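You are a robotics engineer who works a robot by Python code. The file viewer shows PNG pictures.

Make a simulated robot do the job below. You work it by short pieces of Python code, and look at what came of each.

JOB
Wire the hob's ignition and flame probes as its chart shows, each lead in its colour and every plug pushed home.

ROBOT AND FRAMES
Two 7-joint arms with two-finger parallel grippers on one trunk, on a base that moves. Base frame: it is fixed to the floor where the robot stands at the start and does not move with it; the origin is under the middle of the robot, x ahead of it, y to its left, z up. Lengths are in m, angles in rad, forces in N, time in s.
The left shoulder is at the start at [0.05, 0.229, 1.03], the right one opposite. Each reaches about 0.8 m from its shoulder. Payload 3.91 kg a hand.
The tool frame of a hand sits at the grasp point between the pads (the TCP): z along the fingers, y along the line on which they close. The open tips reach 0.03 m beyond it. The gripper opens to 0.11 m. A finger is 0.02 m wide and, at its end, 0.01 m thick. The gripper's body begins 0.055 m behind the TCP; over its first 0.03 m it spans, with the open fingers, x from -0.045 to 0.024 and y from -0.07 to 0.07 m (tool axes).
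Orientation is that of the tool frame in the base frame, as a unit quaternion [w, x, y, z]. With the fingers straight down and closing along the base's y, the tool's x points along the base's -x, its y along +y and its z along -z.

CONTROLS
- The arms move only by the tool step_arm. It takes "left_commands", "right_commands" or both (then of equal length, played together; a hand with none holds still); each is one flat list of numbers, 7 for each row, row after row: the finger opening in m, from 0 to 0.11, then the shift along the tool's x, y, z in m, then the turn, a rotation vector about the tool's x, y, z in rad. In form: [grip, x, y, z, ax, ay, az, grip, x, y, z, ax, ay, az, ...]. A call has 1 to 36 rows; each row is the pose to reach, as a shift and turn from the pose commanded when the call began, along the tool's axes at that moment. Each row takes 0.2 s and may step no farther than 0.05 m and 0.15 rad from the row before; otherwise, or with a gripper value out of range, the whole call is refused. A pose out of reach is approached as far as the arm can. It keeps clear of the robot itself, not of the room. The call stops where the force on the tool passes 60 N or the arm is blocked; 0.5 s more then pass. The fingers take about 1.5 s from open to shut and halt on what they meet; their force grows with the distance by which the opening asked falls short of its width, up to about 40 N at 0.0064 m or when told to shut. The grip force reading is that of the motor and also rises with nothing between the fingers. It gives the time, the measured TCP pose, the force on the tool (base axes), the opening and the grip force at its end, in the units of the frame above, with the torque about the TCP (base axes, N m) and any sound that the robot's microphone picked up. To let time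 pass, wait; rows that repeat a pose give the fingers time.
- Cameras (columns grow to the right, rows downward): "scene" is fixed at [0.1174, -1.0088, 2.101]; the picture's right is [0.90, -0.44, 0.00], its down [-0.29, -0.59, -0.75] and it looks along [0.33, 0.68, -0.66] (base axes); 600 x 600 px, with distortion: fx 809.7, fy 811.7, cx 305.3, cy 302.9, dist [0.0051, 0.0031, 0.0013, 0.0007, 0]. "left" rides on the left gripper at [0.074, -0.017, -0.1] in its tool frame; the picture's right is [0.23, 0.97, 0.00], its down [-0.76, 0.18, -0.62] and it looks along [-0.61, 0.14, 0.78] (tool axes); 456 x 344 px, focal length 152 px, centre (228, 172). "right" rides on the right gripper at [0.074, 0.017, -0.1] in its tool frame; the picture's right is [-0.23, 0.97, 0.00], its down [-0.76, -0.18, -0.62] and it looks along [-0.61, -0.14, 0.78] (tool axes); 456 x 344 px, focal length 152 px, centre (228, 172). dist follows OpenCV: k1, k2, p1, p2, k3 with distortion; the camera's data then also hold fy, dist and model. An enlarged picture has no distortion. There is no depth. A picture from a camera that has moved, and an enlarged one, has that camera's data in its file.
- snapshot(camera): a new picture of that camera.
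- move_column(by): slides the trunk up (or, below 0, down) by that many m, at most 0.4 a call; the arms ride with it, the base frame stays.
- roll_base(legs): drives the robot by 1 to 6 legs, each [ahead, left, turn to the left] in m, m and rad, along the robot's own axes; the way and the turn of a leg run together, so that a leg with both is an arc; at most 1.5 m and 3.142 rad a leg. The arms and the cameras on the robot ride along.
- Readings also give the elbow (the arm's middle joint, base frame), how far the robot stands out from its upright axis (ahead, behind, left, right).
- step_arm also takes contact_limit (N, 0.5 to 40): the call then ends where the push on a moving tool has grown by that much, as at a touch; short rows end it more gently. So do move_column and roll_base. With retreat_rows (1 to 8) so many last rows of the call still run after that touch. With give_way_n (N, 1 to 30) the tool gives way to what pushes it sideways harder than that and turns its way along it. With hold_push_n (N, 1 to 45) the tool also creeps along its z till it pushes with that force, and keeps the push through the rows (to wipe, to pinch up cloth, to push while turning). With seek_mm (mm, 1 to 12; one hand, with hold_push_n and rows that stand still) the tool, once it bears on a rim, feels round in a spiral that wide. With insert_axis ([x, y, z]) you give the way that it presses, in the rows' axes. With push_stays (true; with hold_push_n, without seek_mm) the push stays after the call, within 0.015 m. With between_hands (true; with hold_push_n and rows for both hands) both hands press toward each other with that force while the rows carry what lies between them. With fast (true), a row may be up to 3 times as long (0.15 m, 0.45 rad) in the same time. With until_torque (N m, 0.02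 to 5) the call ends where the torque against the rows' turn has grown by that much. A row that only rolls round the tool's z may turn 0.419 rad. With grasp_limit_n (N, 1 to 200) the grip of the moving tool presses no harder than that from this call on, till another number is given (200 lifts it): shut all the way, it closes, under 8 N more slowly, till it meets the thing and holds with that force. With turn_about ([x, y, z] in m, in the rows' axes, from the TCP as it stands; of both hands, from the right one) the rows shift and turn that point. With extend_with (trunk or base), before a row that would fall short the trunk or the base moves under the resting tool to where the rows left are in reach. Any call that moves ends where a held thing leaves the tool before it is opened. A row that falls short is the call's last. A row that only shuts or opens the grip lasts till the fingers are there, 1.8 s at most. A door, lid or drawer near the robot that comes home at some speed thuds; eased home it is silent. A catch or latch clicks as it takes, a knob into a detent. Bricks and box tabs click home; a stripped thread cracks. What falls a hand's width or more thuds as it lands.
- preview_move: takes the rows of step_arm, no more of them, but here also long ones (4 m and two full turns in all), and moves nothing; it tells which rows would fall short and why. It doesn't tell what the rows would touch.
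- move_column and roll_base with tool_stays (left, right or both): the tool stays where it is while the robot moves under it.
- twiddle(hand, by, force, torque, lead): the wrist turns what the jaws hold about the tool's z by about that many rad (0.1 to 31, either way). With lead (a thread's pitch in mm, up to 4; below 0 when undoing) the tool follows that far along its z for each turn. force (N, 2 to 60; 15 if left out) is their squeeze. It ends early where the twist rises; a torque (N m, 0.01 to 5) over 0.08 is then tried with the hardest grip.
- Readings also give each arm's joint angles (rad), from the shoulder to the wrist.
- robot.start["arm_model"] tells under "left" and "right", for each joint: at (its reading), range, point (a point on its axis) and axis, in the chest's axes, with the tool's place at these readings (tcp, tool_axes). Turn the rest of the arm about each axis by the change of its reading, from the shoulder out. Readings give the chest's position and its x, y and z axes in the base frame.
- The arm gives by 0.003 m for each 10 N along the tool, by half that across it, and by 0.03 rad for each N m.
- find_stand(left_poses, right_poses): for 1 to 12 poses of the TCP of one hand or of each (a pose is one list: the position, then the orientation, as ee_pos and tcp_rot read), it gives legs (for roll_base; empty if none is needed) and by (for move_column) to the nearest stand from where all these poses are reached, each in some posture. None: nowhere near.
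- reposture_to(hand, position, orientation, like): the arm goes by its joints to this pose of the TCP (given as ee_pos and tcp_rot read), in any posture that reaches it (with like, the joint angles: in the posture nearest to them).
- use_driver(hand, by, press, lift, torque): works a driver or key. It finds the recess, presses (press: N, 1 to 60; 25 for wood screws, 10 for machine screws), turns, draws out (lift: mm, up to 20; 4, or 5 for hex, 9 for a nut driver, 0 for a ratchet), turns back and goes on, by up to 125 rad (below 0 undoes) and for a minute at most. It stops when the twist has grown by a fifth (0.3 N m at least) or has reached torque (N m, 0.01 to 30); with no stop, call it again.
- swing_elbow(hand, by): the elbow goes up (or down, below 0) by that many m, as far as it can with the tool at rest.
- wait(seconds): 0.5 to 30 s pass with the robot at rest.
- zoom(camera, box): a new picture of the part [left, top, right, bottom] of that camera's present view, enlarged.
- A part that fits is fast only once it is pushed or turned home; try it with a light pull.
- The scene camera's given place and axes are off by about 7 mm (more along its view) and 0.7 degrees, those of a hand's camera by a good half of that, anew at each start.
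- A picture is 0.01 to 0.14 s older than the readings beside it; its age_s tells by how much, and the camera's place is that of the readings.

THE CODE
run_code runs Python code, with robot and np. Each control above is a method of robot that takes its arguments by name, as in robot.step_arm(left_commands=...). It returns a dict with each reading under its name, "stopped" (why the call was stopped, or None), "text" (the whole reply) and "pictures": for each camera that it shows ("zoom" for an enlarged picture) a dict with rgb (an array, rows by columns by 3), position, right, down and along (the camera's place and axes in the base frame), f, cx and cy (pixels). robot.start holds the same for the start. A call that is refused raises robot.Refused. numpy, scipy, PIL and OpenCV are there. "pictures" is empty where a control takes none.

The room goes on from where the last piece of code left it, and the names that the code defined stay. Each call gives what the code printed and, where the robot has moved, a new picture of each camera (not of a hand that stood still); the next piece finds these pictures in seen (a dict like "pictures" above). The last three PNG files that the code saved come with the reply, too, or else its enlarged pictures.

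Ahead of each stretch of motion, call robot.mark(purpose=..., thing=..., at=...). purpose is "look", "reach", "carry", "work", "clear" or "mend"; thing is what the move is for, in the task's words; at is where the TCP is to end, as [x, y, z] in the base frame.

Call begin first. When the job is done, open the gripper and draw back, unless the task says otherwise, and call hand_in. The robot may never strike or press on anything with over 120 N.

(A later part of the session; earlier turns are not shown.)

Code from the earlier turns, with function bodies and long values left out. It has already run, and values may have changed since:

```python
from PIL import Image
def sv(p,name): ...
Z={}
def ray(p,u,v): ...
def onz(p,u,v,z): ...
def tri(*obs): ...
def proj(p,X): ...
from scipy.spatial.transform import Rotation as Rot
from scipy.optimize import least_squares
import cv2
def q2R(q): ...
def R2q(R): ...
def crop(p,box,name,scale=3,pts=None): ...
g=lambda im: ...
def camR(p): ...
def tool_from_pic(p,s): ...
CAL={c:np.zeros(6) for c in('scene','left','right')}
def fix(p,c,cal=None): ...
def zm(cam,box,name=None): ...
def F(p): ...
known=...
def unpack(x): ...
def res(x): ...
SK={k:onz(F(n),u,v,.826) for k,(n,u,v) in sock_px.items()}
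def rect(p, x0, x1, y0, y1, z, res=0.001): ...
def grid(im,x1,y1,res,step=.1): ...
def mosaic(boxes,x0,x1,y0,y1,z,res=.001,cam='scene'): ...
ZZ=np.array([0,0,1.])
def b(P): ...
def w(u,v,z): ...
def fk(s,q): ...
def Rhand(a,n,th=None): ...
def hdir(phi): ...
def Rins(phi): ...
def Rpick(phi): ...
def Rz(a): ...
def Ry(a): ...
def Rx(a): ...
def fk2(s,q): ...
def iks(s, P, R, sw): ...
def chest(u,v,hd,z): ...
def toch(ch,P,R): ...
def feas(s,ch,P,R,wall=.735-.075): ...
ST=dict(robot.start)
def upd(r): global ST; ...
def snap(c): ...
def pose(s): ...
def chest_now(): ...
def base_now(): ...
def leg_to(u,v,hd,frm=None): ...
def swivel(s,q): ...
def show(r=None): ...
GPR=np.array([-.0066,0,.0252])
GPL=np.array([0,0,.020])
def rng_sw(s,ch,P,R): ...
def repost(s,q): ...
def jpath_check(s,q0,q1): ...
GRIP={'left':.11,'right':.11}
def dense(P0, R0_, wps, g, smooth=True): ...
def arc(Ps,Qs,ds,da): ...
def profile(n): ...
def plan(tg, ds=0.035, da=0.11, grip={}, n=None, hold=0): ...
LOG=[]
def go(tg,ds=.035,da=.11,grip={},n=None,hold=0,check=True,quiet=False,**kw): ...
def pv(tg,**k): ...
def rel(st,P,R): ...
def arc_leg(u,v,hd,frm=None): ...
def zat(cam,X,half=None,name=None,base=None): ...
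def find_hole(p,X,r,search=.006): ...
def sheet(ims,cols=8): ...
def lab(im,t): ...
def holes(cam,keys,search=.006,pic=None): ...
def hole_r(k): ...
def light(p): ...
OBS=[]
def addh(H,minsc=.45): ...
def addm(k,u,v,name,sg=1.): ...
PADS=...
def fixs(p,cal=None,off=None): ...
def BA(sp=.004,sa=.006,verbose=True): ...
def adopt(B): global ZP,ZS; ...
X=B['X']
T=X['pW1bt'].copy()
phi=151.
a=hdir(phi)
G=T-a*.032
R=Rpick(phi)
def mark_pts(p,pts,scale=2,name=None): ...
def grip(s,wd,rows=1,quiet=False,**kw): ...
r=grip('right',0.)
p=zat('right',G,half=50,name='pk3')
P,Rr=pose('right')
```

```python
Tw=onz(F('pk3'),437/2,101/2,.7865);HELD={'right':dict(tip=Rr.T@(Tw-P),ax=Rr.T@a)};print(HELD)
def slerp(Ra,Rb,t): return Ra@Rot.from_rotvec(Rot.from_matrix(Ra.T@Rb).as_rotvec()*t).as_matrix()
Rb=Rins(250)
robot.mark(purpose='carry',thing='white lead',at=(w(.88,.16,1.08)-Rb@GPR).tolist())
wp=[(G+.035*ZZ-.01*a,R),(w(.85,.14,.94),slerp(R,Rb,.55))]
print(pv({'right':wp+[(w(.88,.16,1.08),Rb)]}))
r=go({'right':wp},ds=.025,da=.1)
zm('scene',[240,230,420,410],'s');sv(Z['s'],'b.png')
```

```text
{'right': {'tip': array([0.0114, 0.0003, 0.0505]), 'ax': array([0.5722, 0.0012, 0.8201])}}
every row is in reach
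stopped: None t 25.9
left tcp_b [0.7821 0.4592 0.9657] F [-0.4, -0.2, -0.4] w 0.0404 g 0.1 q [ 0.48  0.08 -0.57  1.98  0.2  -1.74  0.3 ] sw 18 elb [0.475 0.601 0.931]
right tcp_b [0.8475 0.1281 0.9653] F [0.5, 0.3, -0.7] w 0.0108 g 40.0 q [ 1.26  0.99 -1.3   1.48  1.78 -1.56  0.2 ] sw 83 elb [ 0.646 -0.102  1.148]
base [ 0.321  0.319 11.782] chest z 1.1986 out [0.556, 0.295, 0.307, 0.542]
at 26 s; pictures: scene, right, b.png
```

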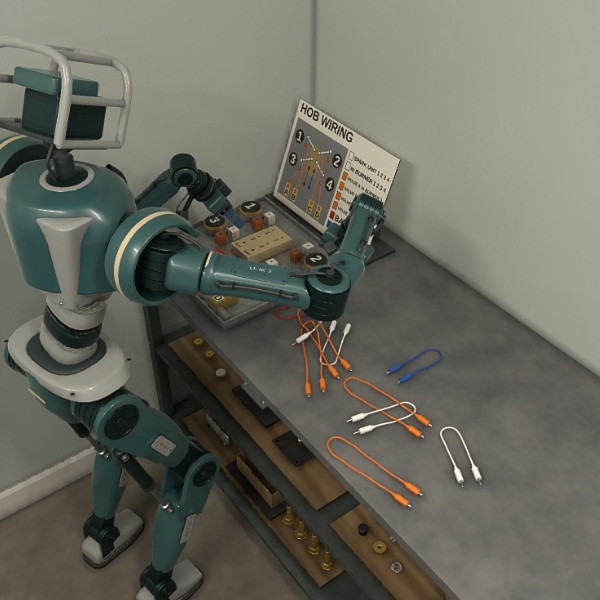

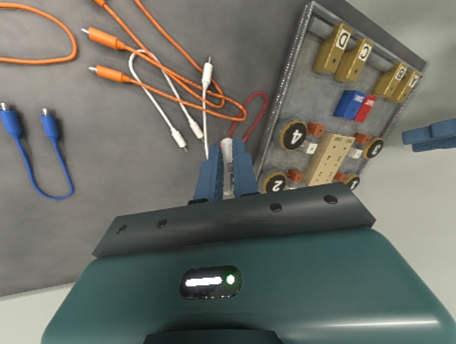

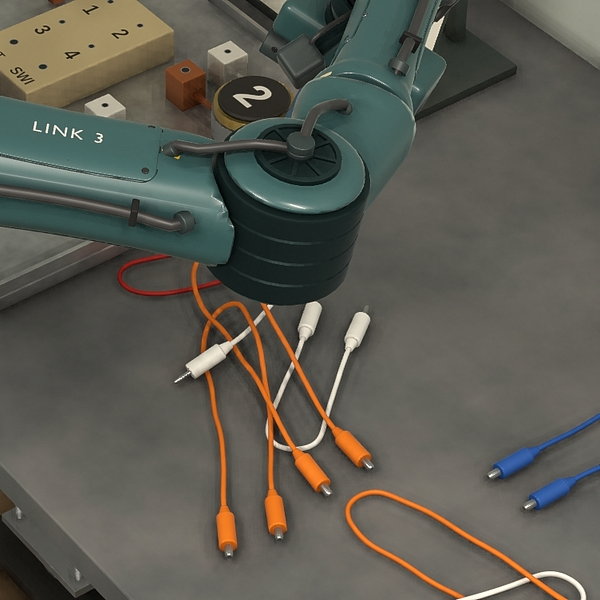

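```python
H=holes('right',['A','B','C','D','bat','swi','o4','w4','sbat','sswi','s1','s2','s3','s4','o3','w3'],search=.004)
for k,p,uv,Xh,s_,v in H: print(p['cam'],k,(b(Xh-SK[k])*1000).round(1),round(s_,2))
Image.fromarray(sheet([h[5] for h in H])).save('a.png')
p=zm('right',[140,40,290,153]);crop(p,[0,0,456,344],'b.png',2)
```

```text
right A [2.8 2.6 0. ] 0.47
right B [2.6 2.  0. ] 0.63
right C [2.1 0.8 0. ] 0.8
right D [2.1 0.8 0. ] 0.84
right bat [2.5 1.9 0. ] 0.81
right swi [2.3 1.7 0. ] 0.76
right o4 [2.1 1.4 0. ] 0.9
right w4 [2.3 1.4 0. ] 0.98
right sbat [2.9 2.4 0. ] 0.84
right sswi [2.6 2.1 0. ] 0.88
right s1 [3.6 2.9 0. ] 0.73
right s2 [3.3 2.5 0. ] 0.84
right s3 [3.2 2.6 0. ] 0.75
right s4 [3.  2.2 0. ] 0.84
right o3 [3.2 3.  0. ] 0.55
right w3 [3.5 3.3 0. ] 0.74
at 29 s; pictures: a.png, b.png
```

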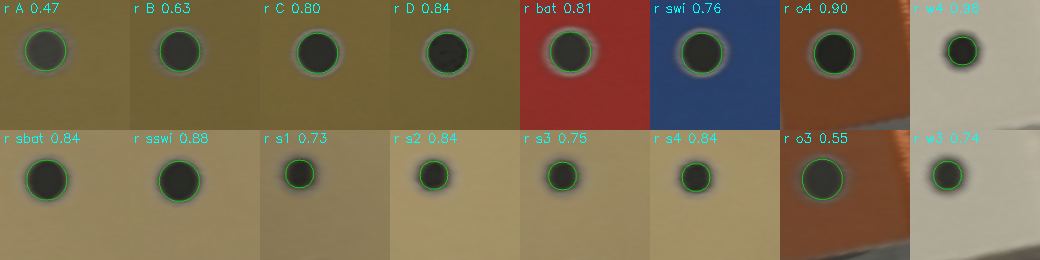

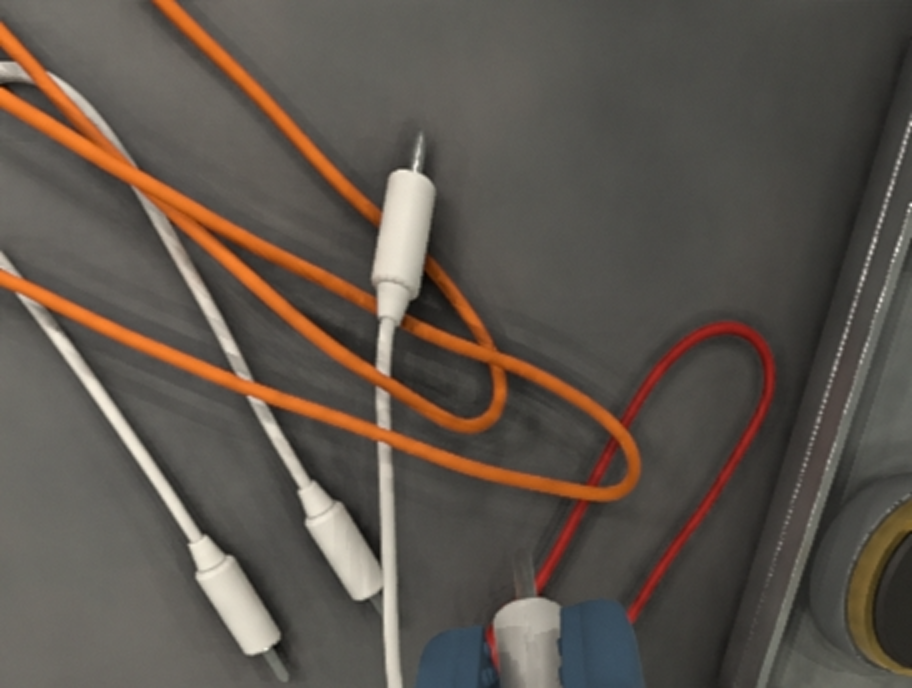

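```python
addh(H)
r=go({'right':[(w(.885,.15,1.08),Rb)]},ds=.018,da=.08)
zm('scene',[240,200,420,380],'s');sv(Z['s'],'b.png')
p=zm('left',[0,20,170,148]);crop(p,[0,0,456,344],'a.png',2)
```

```text
stopped: None t 31.7
left tcp_b [0.7821 0.4592 0.9657] F [-0.7, 0.2, -0.4] w 0.0404 g 0.1 q [ 0.49  0.08 -0.57  1.98  0.2  -1.74  0.3 ] sw 18 elb [0.479 0.603 0.933]
right tcp_b [0.8777 0.1333 1.0962] F [0.1, -0.3, 0.8] w 0.0108 g 40.3 q [ 1.34  1.19 -1.1   1.7   1.82 -1.3  -0.52] sw 76 elb [ 0.605 -0.139  1.176]
base [ 0.321  0.319 11.782] chest z 1.196 out [0.546, 0.295, 0.306, 0.575]
at 32 s; pictures: scene, right, b.png, a.png
```

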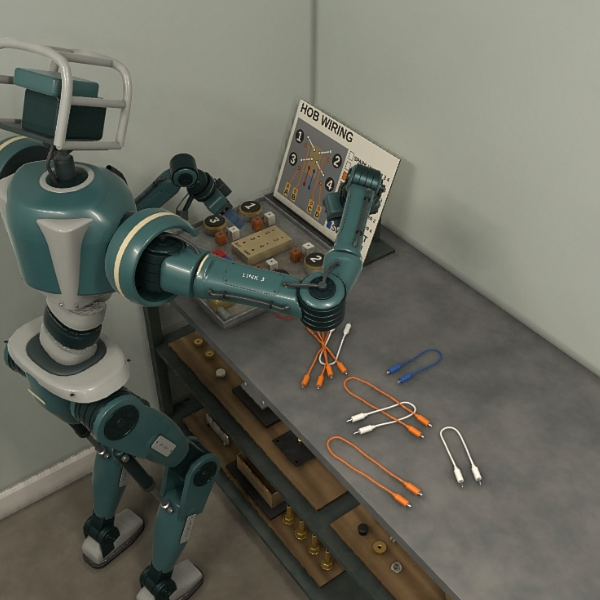

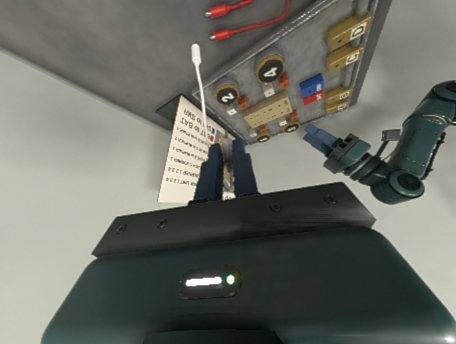

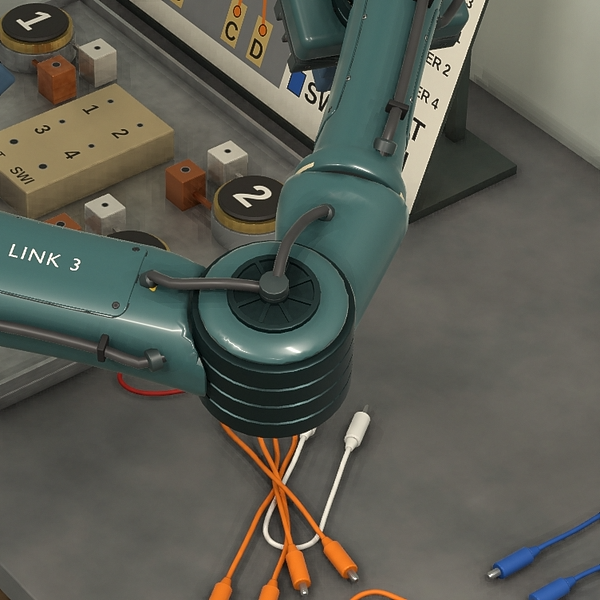

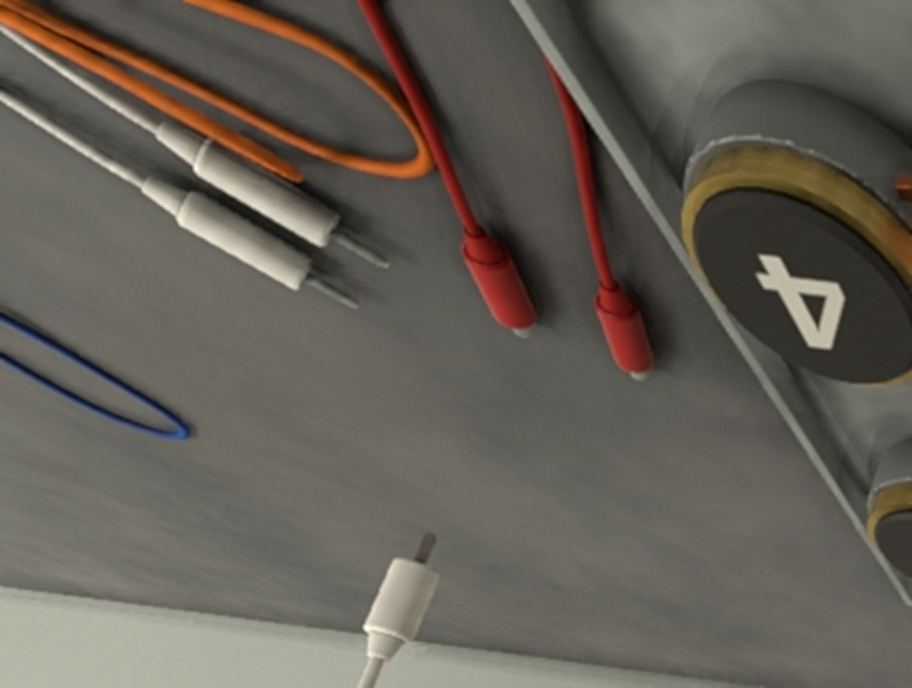

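```python
H=holes('right',['A','B','C','D','bat','swi','o4','w4','sbat','sswi','s1','s2','s3','s4','o3','w3','w2','o2','w1','o1'],search=.006)
for k,p,uv,Xh,s_,v in H: print(p['cam'],k,(b(Xh-SK[k])*1000).round(1),round(s_,2))
addh(H,.5);B=BA(1e-5,1e-5);adopt(B)
pr=zm('right',[160,25,236,82],'dr');pl=zm('left',[38,105,114,162],'dl')
Image.fromarray(np.hstack([pr['rgb'],pl['rgb']])).save('a.png')
Image.fromarray(sheet([h[5] for h in H])).save('b.png')
p=zm('left',[0,100,200,251]);sv(p,'c.png')
```

```text
right A [0.5 3.8 0. ] 0.63
right B [0.5 3.1 0. ] 0.59
right C [0.3 1.9 0. ] 0.82
right D [0.4 1.8 0. ] 0.87
right bat [0.6 3.1 0. ] 0.79
right swi [0.5 2.9 0. ] 0.76
right o4 [0.7 2.6 0. ] 0.85
right w4 [0.9 2.7 0. ] 0.93
right sbat [1.2 3.6 0. ] 0.8
right sswi [1.  3.3 0. ] 0.85
right s1 [1.9 4.2 0. ] 0.66
right s2 [1.7 3.8 0. ] 0.74
right s3 [1.5 3.9 0. ] 0.69
right s4 [1.3 3.5 0. ] 0.75
right o3 [1.2 4.2 0. ] 0.52
right w3 [1.5 4.5 0. ] 0.73
right w2 [1.7 3.3 0. ] 0.97
right o2 [1.4 3.1 0. ] 0.88
right w1 [2.5 5.3 0. ] 0.65
right o1 [2.1 4.9 0. ] 0.53
cost 154.253472592957 n 341
[[-7.4451 -1.2045 -7.5966 16.9213  1.6134 -4.0623]
 [ 1.3756  1.9352 -1.5012 -6.8669  5.4385 -7.3394]
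 [ 0.6737  1.8394 -4.6172  1.5769 -2.4456 -3.8142]]
sd [1.682  1.7787 1.9394 0.8853 0.8236 0.6983 0.2451 0.3086 0.2074 0.9778 0.6559 0.5589 0.1862 0.2346 0.3061 0.5443 0.653  0.468  0.4479 0.2198 0.1497 0.1538
 0.4128 0.0101 0.0101 0.0101]
zp 0.7875445548296262 zs 0.8239085454699875 pad [-0.1413  0.5511 -1.7033] stands [[ 0.0024 -0.0027 -0.0019]]
worst [('right', 'C', np.float64(14.1)), ('right', 'D', np.float64(8.5)), ('right', 'C', np.float64(7.3)), ('right', 'D', np.float64(5.7)), ('right', 'C', np.float64(4.2)), ('right', 'D', np.float64(3.0))]
at 33 s; pictures: a.png, b.png, c.png
```

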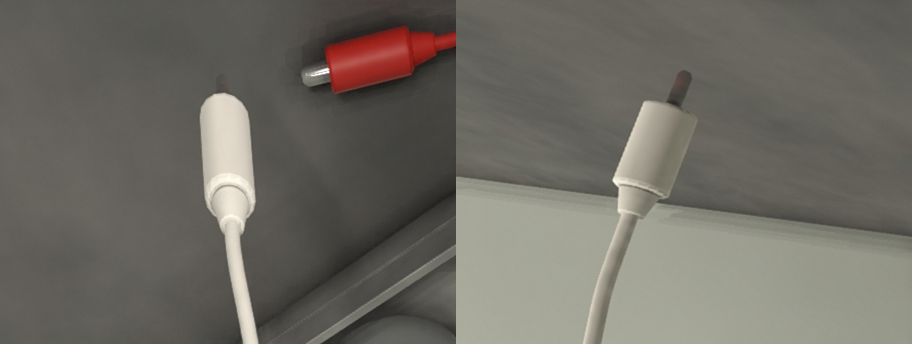

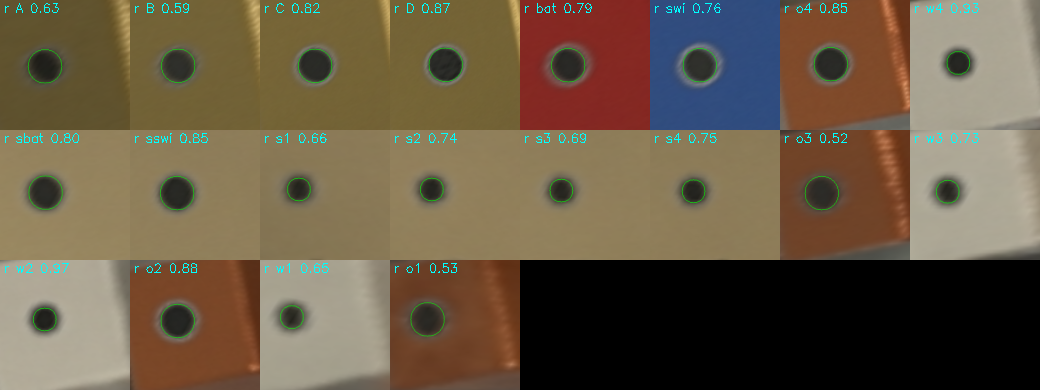

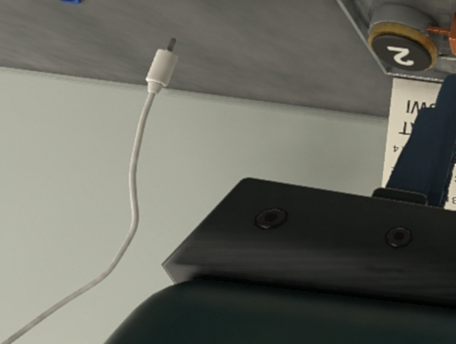

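```python
for s in('left','right'):
    P,R_=pose(s);c,C=chest_now();k=fk2(s,ST[s+'_joint angles'])
    print(s,'cam-ee',(P-ST[s+'_ee_pos'])*1000,'cam-fk',(P-c-C@k[0])*1000,'rot',Rot.from_matrix(R_.T@q2R(ST[s+'_tcp_rot'])).as_rotvec()*1000,Rot.from_matrix(R_.T@C@k[1]).as_rotvec()*1000)
def pkey(p): return (p['cam'],)+tuple(np.round(p['position'],4))
from collections import Counter
print(Counter(pkey(o[0]) for o in OBS))
def BA(sp=.0007,sa=.001,verbose=True,sf=1e-6):
    ids=sorted({o[2] for o in OBS});ks=[]
    def kid(p):
        if p['cam']=='scene': return 0
        for i,(c_,P_) in enumerate(ks):
            if c_==p['cam'] and np.linalg.norm(P_-p['position'])<1e-5: return i+1
        ks.append((p['cam'],np.array(p['position'])));return len(ks)
    si=np.array([kid(o[0]) for o in OBS]);n1=26+6*len(ks);ix={n:i for i,n in enumerate(ids)}
    C=np.array([camR(o[0]) for o in OBS]);Pp=np.array([o[0]['position'] for o in OBS]);ci=np.array([['scene','left','right'].index(o[0]['cam']) for o in OBS])
    K=np.array([[o[0]['f'],o[0]['cx'],o[0]['cy']] for o in OBS]);UV=np.array([o[1] for o in OBS]);SG=np.array([o[3] for o in OBS]);pi=np.array([ix[o[2]] for o in OBS])
    isS=np.array([n in SK for n in ids]);isP=np.array([n[0]=='p' for n in ids])
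    padT=[tool_from_pic(p[0],p[0]['cam']) for p in PADS]
    def un(x): return x[:18].reshape(3,6),x[18],x[19],x[20:23],x[23:26],np.vstack([np.zeros(6),x[26:n1].reshape(-1,6)]),x[n1:].reshape(-1,3)
    def img(x):
        cal,zp,zs,pad,ff,so,X=un(x)
        d=np.einsum('nji,nj->ni',Rot.from_rotvec(so[:,3:]).as_matrix()[si],X[pi]-Pp-so[si,:3])
        d=np.einsum('nji,nj->ni',C,d)-cal[ci,:3];d=np.einsum('nji,nj->ni',Rot.from_rotvec(cal[:,3:]).as_matrix()[ci],d)
        return (K[:,1:]+K[:,:1]*(1+ff[ci,None])*d[:,:2]/d[:,2:]-UV)
    def res(x):
        cal,zp,zs,pad,ff,so,X=un(x)
        r=[(img(x)/SG[:,None]).ravel(),(cal/np.array([[.007]*3+[.01]*3,[.002]*3+[.005]*3,[.002]*3+[.005]*3])).ravel(),pad/.0005,ff/sf,(so[1:]/([sp]*3+[sa]*3)).ravel(),(X[isS,2]-zs)/.0002,(X[isP,2]-zp)/.0006,[(zp-.7873)/.0005]]
        for (p,uv,sx,sy,wd),T in zip(PADS,padT):
            i=1+(p['cam']=='right');q=fix(p,None,cal[i]);q['f']=q['f']*(1+ff[i]);r.append((proj(q,T[0]+T[1]@[sx*(.01+pad[0]),sy*(wd/2+pad[1]),.03+pad[2]])-uv)/2)
        for k,u,v,T,l,sg in known[8:]: r.append((proj(fix(Z[k],None,cal[0]),T[0]+T[1]@l)-[u,v])/sg)
        return np.concatenate(r)
    X0=[SK[n] if n in SK else tri(*[(F(o[0]),*o[1]) for o in OBS if o[2]==n])[0] for n in ids]
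    x0=np.r_[CAL['scene'],CAL['left'],CAL['right'],.787,.824,np.zeros(6),np.zeros(6*len(ks)),np.ravel(X0)]
    sol=least_squares(res,x0,x_scale=.001,loss='soft_l1',f_scale=2,max_nfev=30);cal,zp,zs,pad,ff,so,X=un(sol.x)
    sd=np.sqrt(np.diag(np.linalg.inv(sol.jac.T@sol.jac)))
    if verbose:
        print('cost',sol.cost,'n',len(sol.fun));print(cal*1000);print('sd',(sd[:26]*1000).round(1));print('zp',zp,'zs',zs,'pad',pad*1000,'f',ff)
        for k_,o_ in zip(ks,so[1:]): print(k_[0],b(k_[1]).round(2),(o_*1000).round(1))
        e=np.linalg.norm(img(sol.x),axis=1)/SG;print('worst',[(OBS[i][0]['cam'],OBS[i][2],round(e[i],1)) for i in np.argsort(-e)[:6]])
    return dict(cal=cal,zp=zp,zs=zs,so=so,X=dict(zip(ids,X)))
B=BA();B_=BA(sf=.01)
```

```text
left cam-ee [0.2111 0.9664 0.8088] cam-fk [0.3598 0.4809 1.2104] rot [-0.3487  0.0182 -1.9588] [ 1.5659  0.3382 -0.6707]
right cam-ee [-0.4651 -1.3677  1.8027] cam-fk [-0.48    0.2446  2.1789] rot [ 0.762  -1.2873  2.3349] [ 1.9234 -2.1747  3.8498]
Counter({('scene', np.float64(0.1174), np.float64(-1.0088), np.float64(2.101)): 35, ('right', np.float64(0.8004), np.float64(0.1811), np.float64(1.1376)): 20, ('left', np.float64(0.5632), np.float64(0.5794), np.float64(1.0063)): 16, ('right', np.float64(0.4273), np.float64(-0.0605), np.float64(1.2106)): 16, ('right', np.float64(0.7702), np.float64(0.2286), np.float64(1.0695)): 16, ('right', np.float64(0.6941), np.float64(0.3314), np.float64(1.0066)): 6, ('right', np.float64(0.7034), np.float64(0.3323), np.float64(0.9466)): 5, ('left', np.float64(0.3226), np.float64(0.3075), np.float64(0.9301)): 4, ('left', np.float64(0.247), np.float64(0.3312), np.float64(1.1913)): 4, ('left', np.float64(0.3642), np.float64(0.0691), np.float64(1.0064)): 4})
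cost 31.79181331120153 n 396
[[-4.8265 -1.2297 -5.1623 16.9494 -0.1654 -2.8377]
 [ 1.2432  1.2009 -2.4198 -6.6353  4.9432 -3.7167]
 [-0.0563  0.4254 -4.0226 -0.1533  1.0216 -0.3065]]
sd [2.  2.  2.6 1.1 1.  1.  0.3 0.4 0.5 1.4 1.5 1.2 0.2 0.3 0.5 1.1 1.1 1.  0.4 0.5 0.1 0.2 0.4 0.  0.  0. ]
zp 0.7874219530757064 zs 0.8247883097651546 pad [ 0.0034  0.955  -0.041 ] f [-0. -0. -0.]
left [0.66 0.46 1.01] [ 0.2 -0.3  0.7  0.3 -0.5 -0.7]
right [0.74 0.19 1.01] [-0.1  0.1 -0.4 -0.5 -0.1  0.2]
left [0.37 0.24 0.93] [-0.   0.1 -0.2 -0.2  0.3  0.2]
left [0.3  0.28 1.19] [-0.   0.5  0.3  0.4 -0.2  0.4]
right [ 0.41 -0.14  1.21] [ 0.3  0.3  0.1  0.3 -0.3  0.2]
left [ 0.37 -0.    1.01] [-0.2  0.3 -0.4 -0.   0.3  0.3]
right [0.75 0.19 0.95] [ 0.8  0.1  0.7  0.3 -0.  -0.2]
right [0.8  0.08 1.07] [-0.7 -0.5 -0.1 -0.5  0.2  1. ]
right [0.82 0.03 1.14] [ 0.2 -0.1 -0.4  0.3  0.5 -0.4]
worst [('right', 'pRa', np.float64(1.5)), ('left', 'pW1br', np.float64(1.4)), ('right', 'pW1ar', np.float64(1.1)), ('right', 'pW1at', np.float64(1.0)), ('left', 'pW1ar', np.float64(1.0)), ('right', 'pW1bt', np.float64(0.9))]
cost 30.984360788262023 n 396
[[-5.1941 -1.5453 -1.5743 16.7885  0.0419 -2.7446]
 [ 1.3046  1.2063 -2.4108 -6.6909  4.6497 -3.7917]
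 [-0.0222  0.4336 -4.0454 -0.2399  0.7043 -0.2356]]
sd [2.2 2.1 4.2 1.1 1.1 1.  0.3 0.4 0.6 1.4 1.6 1.2 0.3 0.3 0.6 1.1 1.3 1.  0.4 0.5 0.1 0.2 0.4 2.4 2.4 2.2]
zp 0.7873912879727482 zs 0.8247295762732624 pad [ 0.0135  0.9924 -0.0424] f [-0.0028 -0.001  -0.0008]
left [0.66 0.46 1.01] [ 0.1 -0.2  0.8  0.5 -0.7 -0.6]
right [0.74 0.19 1.01] [-0.1  0.1 -0.4 -0.4 -0.   0.2]
left [0.37 0.24 0.93] [-0.1  0.1 -0.3 -0.2  0.4  0.1]
left [0.3  0.28 1.19] [-0.1  0.5  0.2  0.4 -0.1  0.5]
right [ 0.41 -0.14  1.21] [ 0.3  0.2  0.   0.2 -0.3  0.1]
left [ 0.37 -0.    1.01] [-0.2  0.2 -0.4 -0.1  0.4  0.2]
right [0.75 0.19 0.95] [ 0.7  0.1  0.7  0.3 -0.  -0.2]
right [0.8  0.08 1.07] [-0.6 -0.5 -0.1 -0.5  0.3  1. ]
right [0.82 0.03 1.14] [ 0.2 -0.2 -0.2  0.5  0.4 -0.4]
worst [('right', 'pRa', np.float64(1.5)), ('left', 'pW1br', np.float64(1.4)), ('right', 'pW1at', np.float64(1.0)), ('right', 'pW1ar', np.float64(1.0)), ('left', 'pW1ar', np.float64(1.0)), ('right', 'pW1bt', np.float64(0.9))]
at 33 s; pictures: none, as the robot has not moved
```

```python
adopt(B)
t2=tri((F('dr'),222,76),(F('dl'),230,71));r2=tri((F('dr'),232,223),(F('dl'),175,215))
print(b(t2[0]),t2[1],b(r2[0]),r2[1]);d=t2[0]-r2[0];print(np.linalg.norm(d),b(d/np.linalg.norm(d)))
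pr=zm('right',[160,25,236,82],'dr2');pl=zm('left',[38,105,114,162],'dl2');ps=zm('scene',[280,190,400,310]);pl2=zm('left',[0,150,150,300])
Image.fromarray(np.hstack([pr['rgb'],pl['rgb']])).save('a.png');sv(pl2,'b.png')
P,Rr=pose('right');print(b(P+Rr@GPR),b(Rr@HELD['right']['ax']))
```

```text
[0.9146 0.1599 0.8629] [0.0001711712384469993, 0.00017117123844717004] [0.9171 0.1611 0.9123] [0.0004675163916210219, 0.0004675163916209836]
0.04947995057414292 [-0.0517 -0.0248 -0.9984]
[0.8838 0.1507 1.0811] [-0.0012  0.0011 -1.    ]
at 33 s; pictures: a.png, b.png
```

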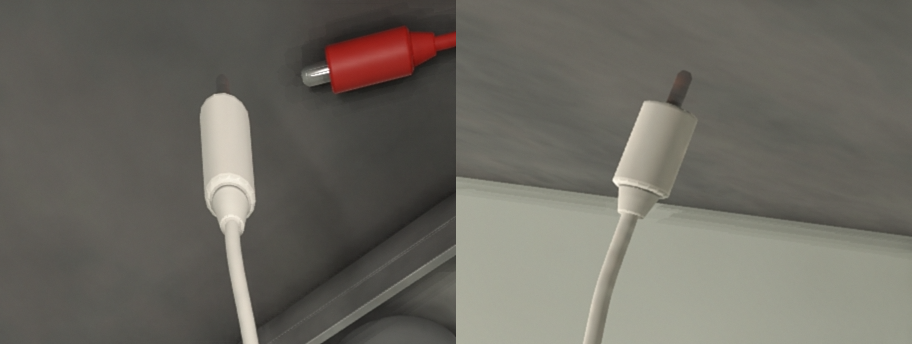

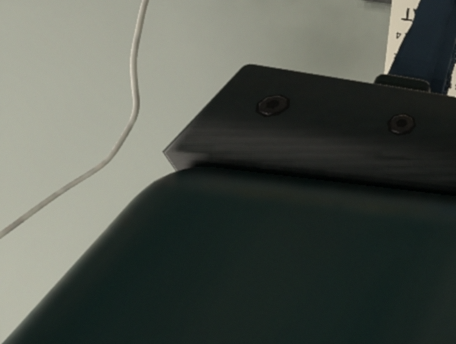

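```python
p=zm('right',[295,95,435,200],'lg');im=cv2.resize(p['rgb'],None,fx=2,fy=2,interpolation=cv2.INTER_CUBIC);PL,RL=pose('left');q=F(p)
def box_draw(im,q,P,R,xr,yr,zr,col,scale=2):
    import itertools
    cs=list(itertools.product(xr,yr,zr))
    for i,c1 in enumerate(cs):
        for c2 in cs[i+1:]:
            if sum(a_!=b_ for a_,b_ in zip(c1,c2))==1:
                cv2.line(im,tuple(int(x) for x in proj(q,P+R@c1)*scale),tuple(int(x) for x in proj(q,P+R@c2)*scale),col,1)
im=g(im)
box_draw(im,q,PL,RL,(-.045,-.02),(-.02,.02),(-.11,-.075),(0,255,0));box_draw(im,q,PL,RL,(-.024,.024),(-.05,.05),(-.07,-.055),(255,255,0))
cv2.line(im,tuple(int(x) for x in proj(q,PL+RL@GPL)*2),tuple(int(x) for x in proj(q,PL+RL@GPL+.2*ZZ)*2),(255,0,0),1)
Image.fromarray(im).save('a.png')
pr=zm('right',[160,40,260,190],'dr3');pl=zm('left',[0,110,150,300],'dl3');Image.fromarray(np.hstack([pr['rgb'],pl['rgb']])).save('b.png')
```

```text
at 33 s; pictures: a.png, b.png
```

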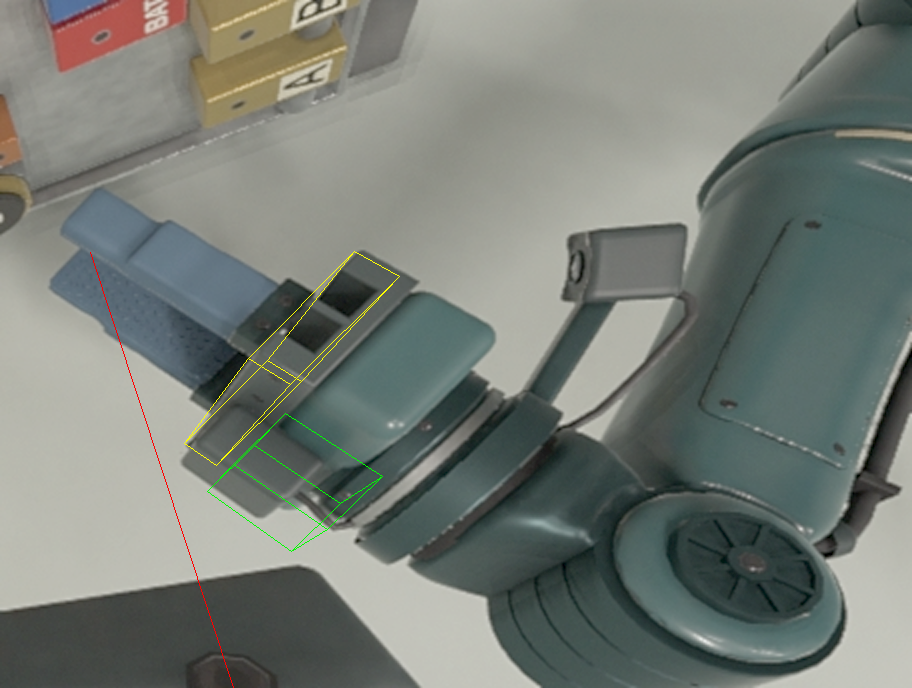

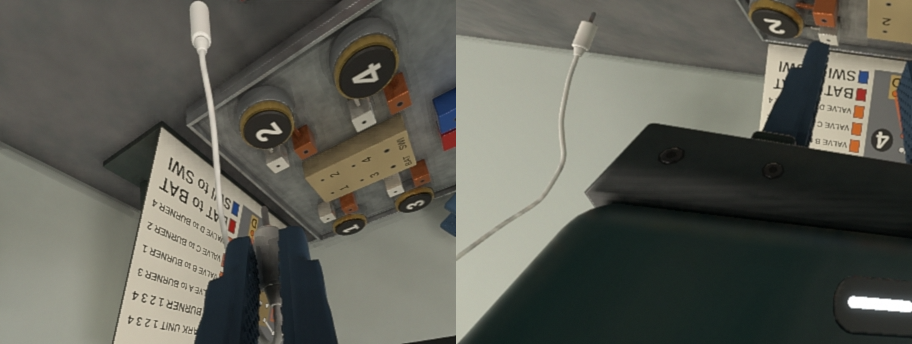

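```python
RL=Rins(160);RR=Rins(268);G2=w(.85,.41,.95)
robot.mark(purpose='reach',thing='white lead, second plug',at=(G2-RL@GPL).tolist())
r=go({'right':[(w(.823,.39,1.136),RR)],'left':[(G2+.045*hdir(160),RL)]},ds=.03)
pr=zat('right',G2,half=45,name='dr');pl=zat('left',G2,half=60,name='dl')
Image.fromarray(np.hstack([pr['rgb'],pl['rgb']])).save('a.png')
```

```text
stopped: None t 35.7
left tcp_b [0.7962 0.4289 0.9653] F [0.4, 0.2, 0.2] w 0.0404 g 0.0 q [ 0.54  0.05 -0.6   1.9   0.29 -1.69  0.19] sw 19 elb [0.49  0.594 0.938]
right tcp_b [0.8211 0.3712 1.1497] F [1.0, 0.0, 0.3] w 0.0108 g 40.1 q [ 1.52  0.6  -1.16  1.65  1.72 -1.37 -0.27] sw 73 elb [0.71  0.007 1.19 ]
base [ 0.321  0.319 11.782] chest z 1.1953 out [0.552, 0.295, 0.297, 0.459]
at 36 s; pictures: scene, right, left, a.png
```

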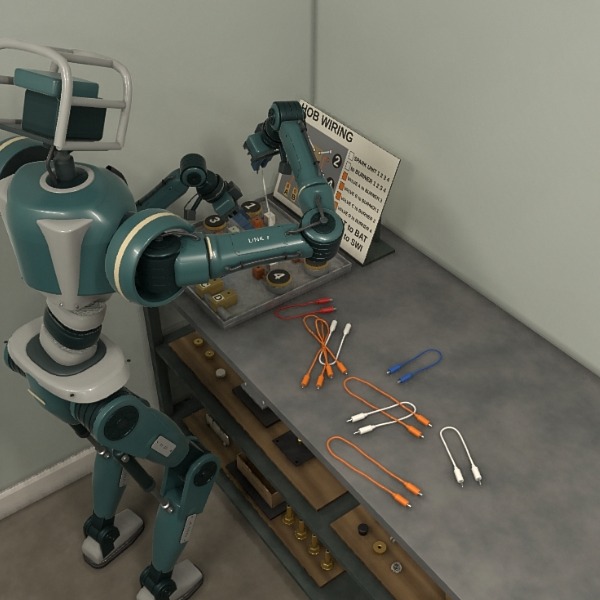

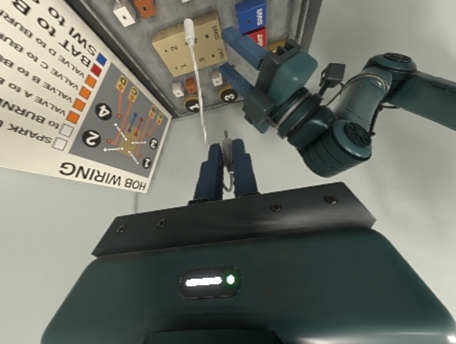

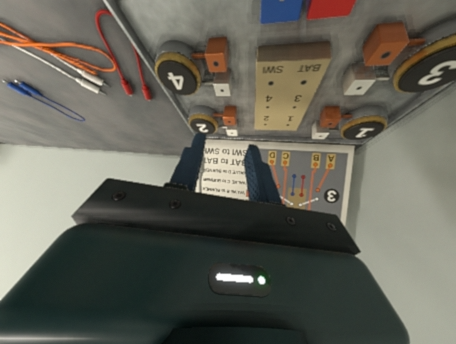

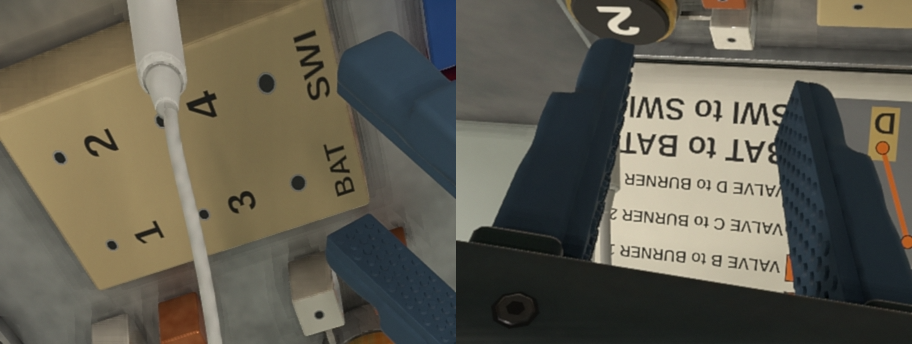

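```python
pr=zm('right',[152,0,228,57],'dr');ps=zat('scene',G2+.05*ZZ,name='ds');pl=zat('left',G2,half=60,name='dl')
Image.fromarray(np.hstack([pr['rgb'],pl['rgb']])).save('a.png');sv(ps,'b.png')
```

```text
at 38 s; pictures: a.png, b.png
```

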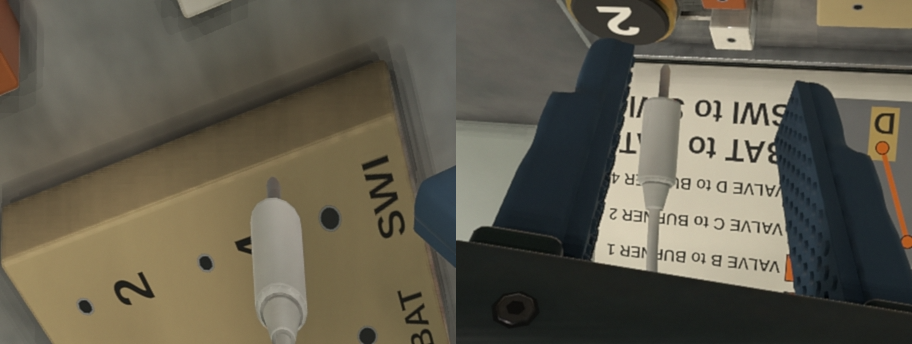

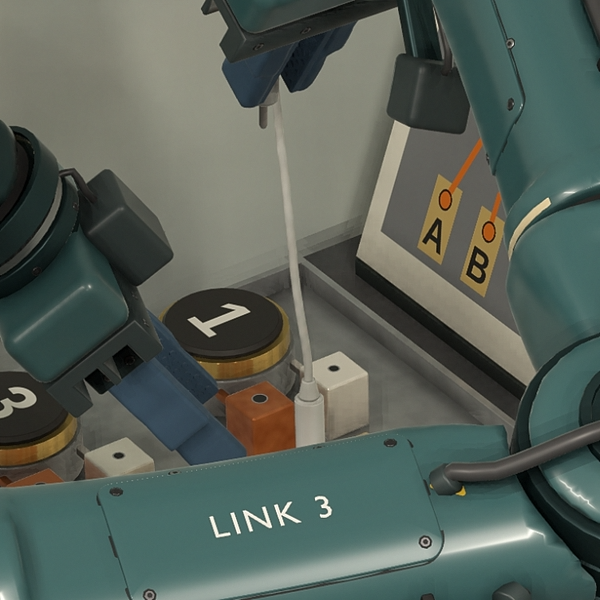

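```python
pr=zm('right',[160,10,236,67],'dr');pl=zm('left',[180,130,256,187],'dl');p2=zm('left',[180,130,256,187]);p3=zm('right',[188,118,264,175],'hr');ps=zat('scene',G2+.05*ZZ,name='ds')
Image.fromarray(np.vstack([np.hstack([pr['rgb'],pl['rgb']]),np.hstack([p3['rgb'],p2['rgb']])])).save('a.png');crop(ps,[200,40,350,190],'b.png',4)
```

```text
at 38 s; pictures: a.png, b.png
```

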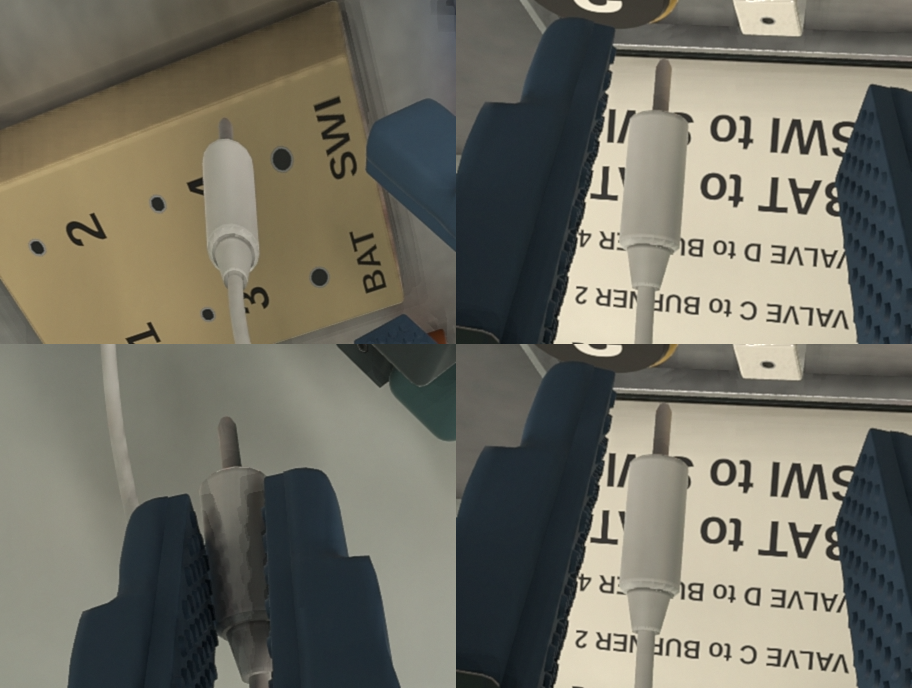

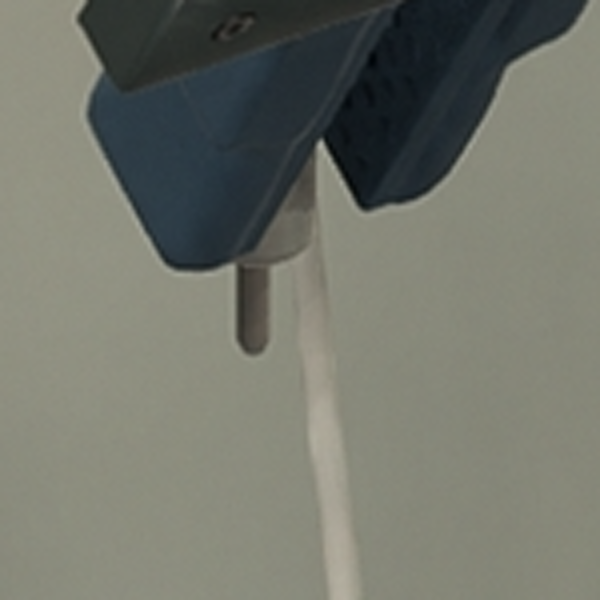

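```python
p3['cam']='right';Z['hr']=p3
P,Rr=pose('right');t1=tri((F('hr'),226,72),(F('ds'),263.2,128.7));print('held tip',Rr.T@(t1[0]-P),t1[1],HELD['right'])
def hang(ta,ra,tb,rb):
    t2=tri(ta,tb);r2=tri(ra,rb);d=t2[0]-r2[0];L=np.linalg.norm(d);d/=L
    print('tip',b(t2[0]),np.round(t2[1],4),'relief',b(r2[0]),np.round(r2[1],4),'L',round(L,4),'axis',b(d));return t2[0],d
T2,a2=hang((F('dr'),225,118),(F('dr'),236,277),(F('dl'),208,59),(F('dl'),189,287))
G2=T2-a2*.0335
r=go({'left':[(G2,RL)]},ds=.015)
pr=zm('right',[160,10,236,67],'dr');pl=zat('left',G2+.01*a2,name='dl')
Image.fromarray(np.hstack([pr['rgb'],pl['rgb']])).save('a.png')
```

```text
held tip [0.012  0.0003 0.0528] [0.00019859819013332746, 0.0001985981901328965] {'tip': array([0.0114, 0.0003, 0.0505]), 'ax': array([0.5722, 0.0012, 0.8201])}
tip [0.8459 0.3995 0.9139] [0.0005 0.0005] relief [0.8482 0.4029 0.9639] [0.0005 0.0005] L 0.0501 axis [-0.0461 -0.0669 -0.9967]
stopped: None t 39.3
left tcp_b [0.8383 0.404  0.9649] F [0.2, 0.3, 0.4] w 0.0404 g 0.0 q [ 0.64 -0.04 -0.61  1.69  0.29 -1.61  0.18] sw 19 elb [0.52  0.572 0.957]
right tcp_b [0.8212 0.3708 1.1498] F [-0.7, -0.1, 0.3] w 0.0108 g 39.7 q [ 1.52  0.6  -1.16  1.65  1.72 -1.37 -0.27] sw 73 elb [0.71  0.007 1.19 ]
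base [ 0.321  0.319 11.782] chest z 1.1953 out [0.561, 0.295, 0.295, 0.459]
at 39 s; pictures: scene, left, a.png
```

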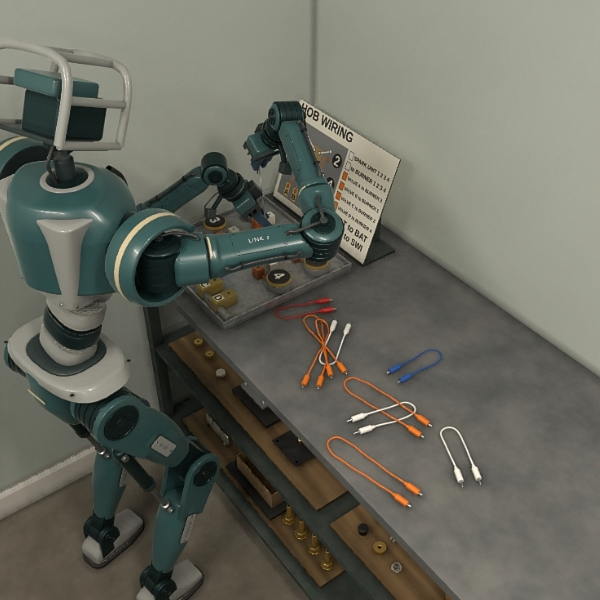

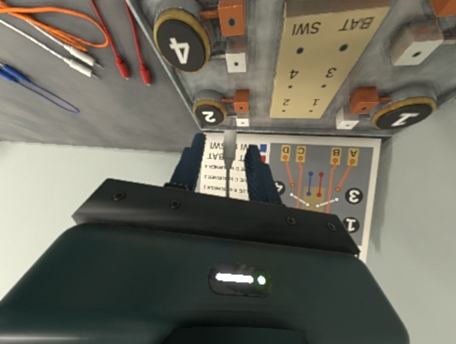

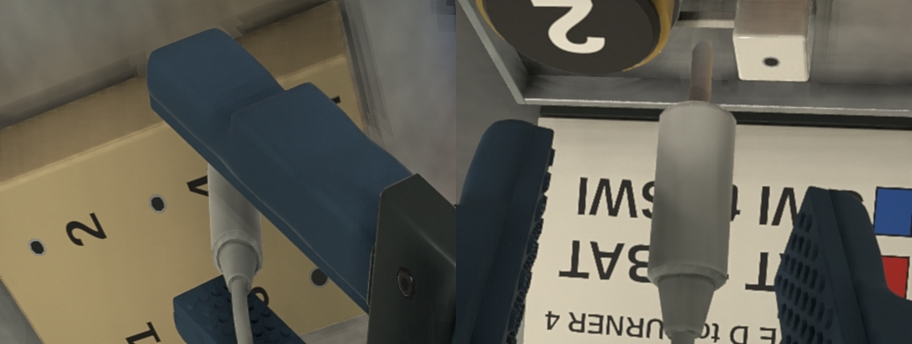

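```python
r=grip('left',0.)
pr=zm('right',[160,10,236,67],'dr');pl=zat('left',G2+.01*a2,name='dl');ps=zat('scene',G2+.05*ZZ,name='ds')
Image.fromarray(np.hstack([pr['rgb'],pl['rgb']])).save('a.png');sv(ps,'b.png')
```

```text
stopped: None t 40.0
left tcp_b [0.8383 0.4062 0.9648] F [0.9, 0.3, 0.1] w 0.0105 g 39.7 q [ 0.64 -0.04 -0.61  1.69  0.29 -1.61  0.18] sw 19 elb [0.52  0.572 0.957]
right tcp_b [0.8212 0.3708 1.1497] F [-0.1, 0.2, 0.6] w 0.0108 g 40.6 q [ 1.52  0.6  -1.16  1.65  1.72 -1.37 -0.27] sw 73 elb [0.71  0.007 1.19 ]
base [ 0.321  0.319 11.782] chest z 1.1953 out [0.554, 0.295, 0.295, 0.459]
at 40 s; pictures: scene, left, a.png, b.png
```

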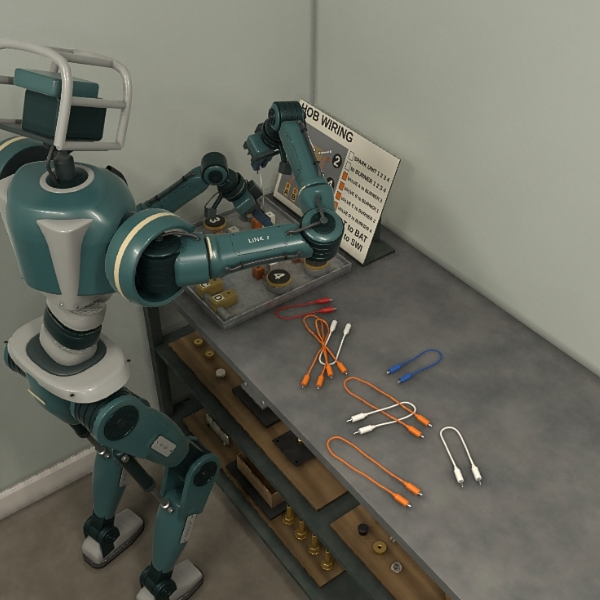

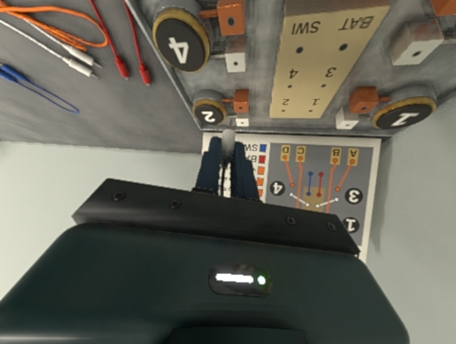

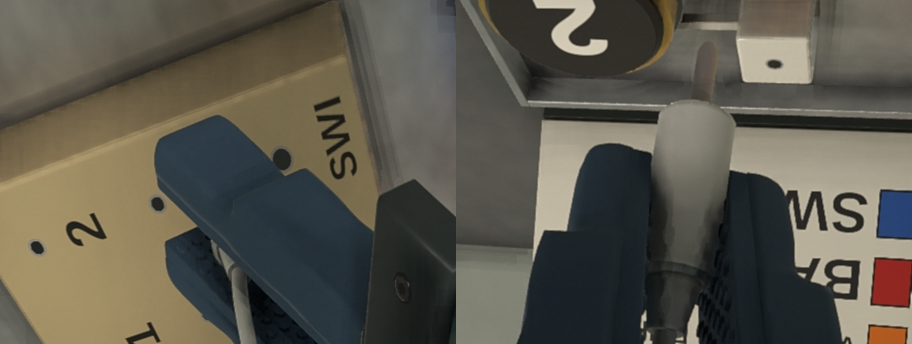

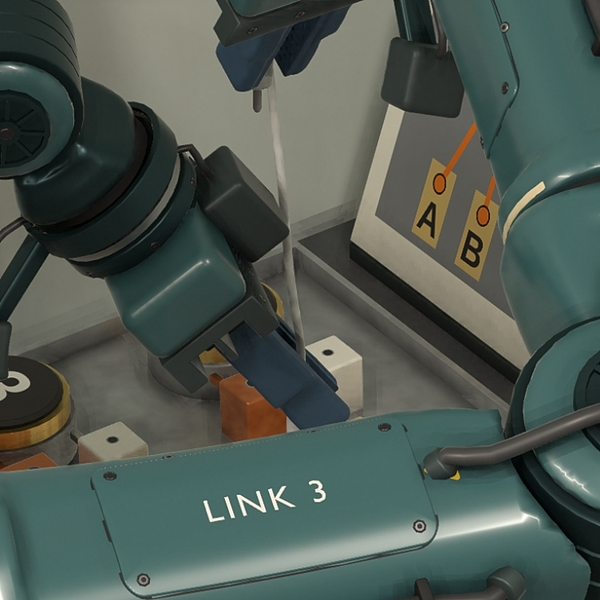

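```python
def jac(s,q):
    P,R=fk2(s,q)[:2];J=np.zeros((6,7))
    for i in range(7):
        d=np.zeros(7);d[i]=1e-5;P2,R2=fk2(s,q+d)[:2];J[:3,i]=(P2-P)/1e-5;J[3:,i]=cv2.Rodrigues(R2@R.T)[0].ravel()/1e-5
    return P,R,J
def track(s,q,path,ch=None,sub=2):
    ch=chest_now() if ch is None else ch;q=np.array(q,float);Q=[]
    for Pw,Rw in path:
        Pc,Rc=toch(ch,Pw,Rw)
        for it in range(4):
            P,R,J=jac(s,q);e=np.r_[Pc-P,cv2.Rodrigues(Rc@R.T)[0].ravel()]
            q=q+J.T@np.linalg.solve(J@J.T+1e-5*np.eye(6),e)
        Q.append(q.copy())
    return np.array(Q)
def simq(s,qa,qb):
    Pa,Ra=fk2(s,qa)[:2];Pb,Rb=fk2(s,qb)[:2];path=[(Pa+(Pb-Pa)*t,slerp(Ra,Rb,t)) for t in np.linspace(0,1,20)]
    q=track(s,qa,path,(np.zeros(3),np.eye(3)))[-1];print(round(swivel(s,qa)),round(swivel(s,qb)),round(swivel(s,q)),q.round(2))
A_=np.array
simq('left',A_([-0.01,0.56,-0.01,2.1,0.67,-1.38,-0.07]),A_([0.48,0.08,-0.57,1.98,0.2,-1.74,0.3]))
simq('right',A_([0.93,0.76,-1.49,1.27,2.12,-1.51,1.02]),A_([1.26,0.99,-1.3,1.48,1.78,-1.56,0.2]))
simq('right',A_([1.26,0.99,-1.3,1.48,1.78,-1.56,0.2]),A_([1.34,1.19,-1.1,1.7,1.82,-1.3,-0.52]))
simq('right',A_([1.34,1.19,-1.1,1.7,1.82,-1.3,-0.52]),A_([1.52,0.6,-1.16,1.65,1.72,-1.37,-0.27]))
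PL,RL_=pose('left');rl=tri((F('dr'),237,280),(F('dl'),664-456,333));print(RL_.T@(rl[0]-PL),rl[1])
o,d=ray(F('dl'),708-456,41);o=RL_.T@(o-PL);d=RL_.T@d;rel_=RL_.T@(rl[0]-PL)
t=np.linspace(.1,.2,1001);pp=o+t[:,None]*d;i=np.argmin(abs(np.linalg.norm(pp-rel_,axis=1)-.05)+1e3*(abs(t-np.linalg.norm(RL_.T@(T2-PL)-o))>.008));print(pp[i],RL_.T@(T2-PL),RL_.T@a2)
```

```text
37 18 12 [ 0.32  0.13 -0.26  1.93  0.84 -1.4  -0.07]
92 83 99 [ 1.49  0.61 -1.82  1.65  1.01 -2.05  1.02]
83 76 83 [ 1.59  1.19 -1.38  1.78  1.69 -1.28  0.2 ]
76 73 69 [ 0.96  0.26 -1.47  1.52  1.56  1.71 -0.52]
[-0.0065  0.0005  0.0046] [0.001031805249895914, 0.0010318052498958345]
[ 0.0243 -0.0006  0.044 ] [ 0.0231 -0.0028  0.0457] [ 0.5861 -0.0747  0.8068]
at 40 s; pictures: none, as the robot has not moved
```

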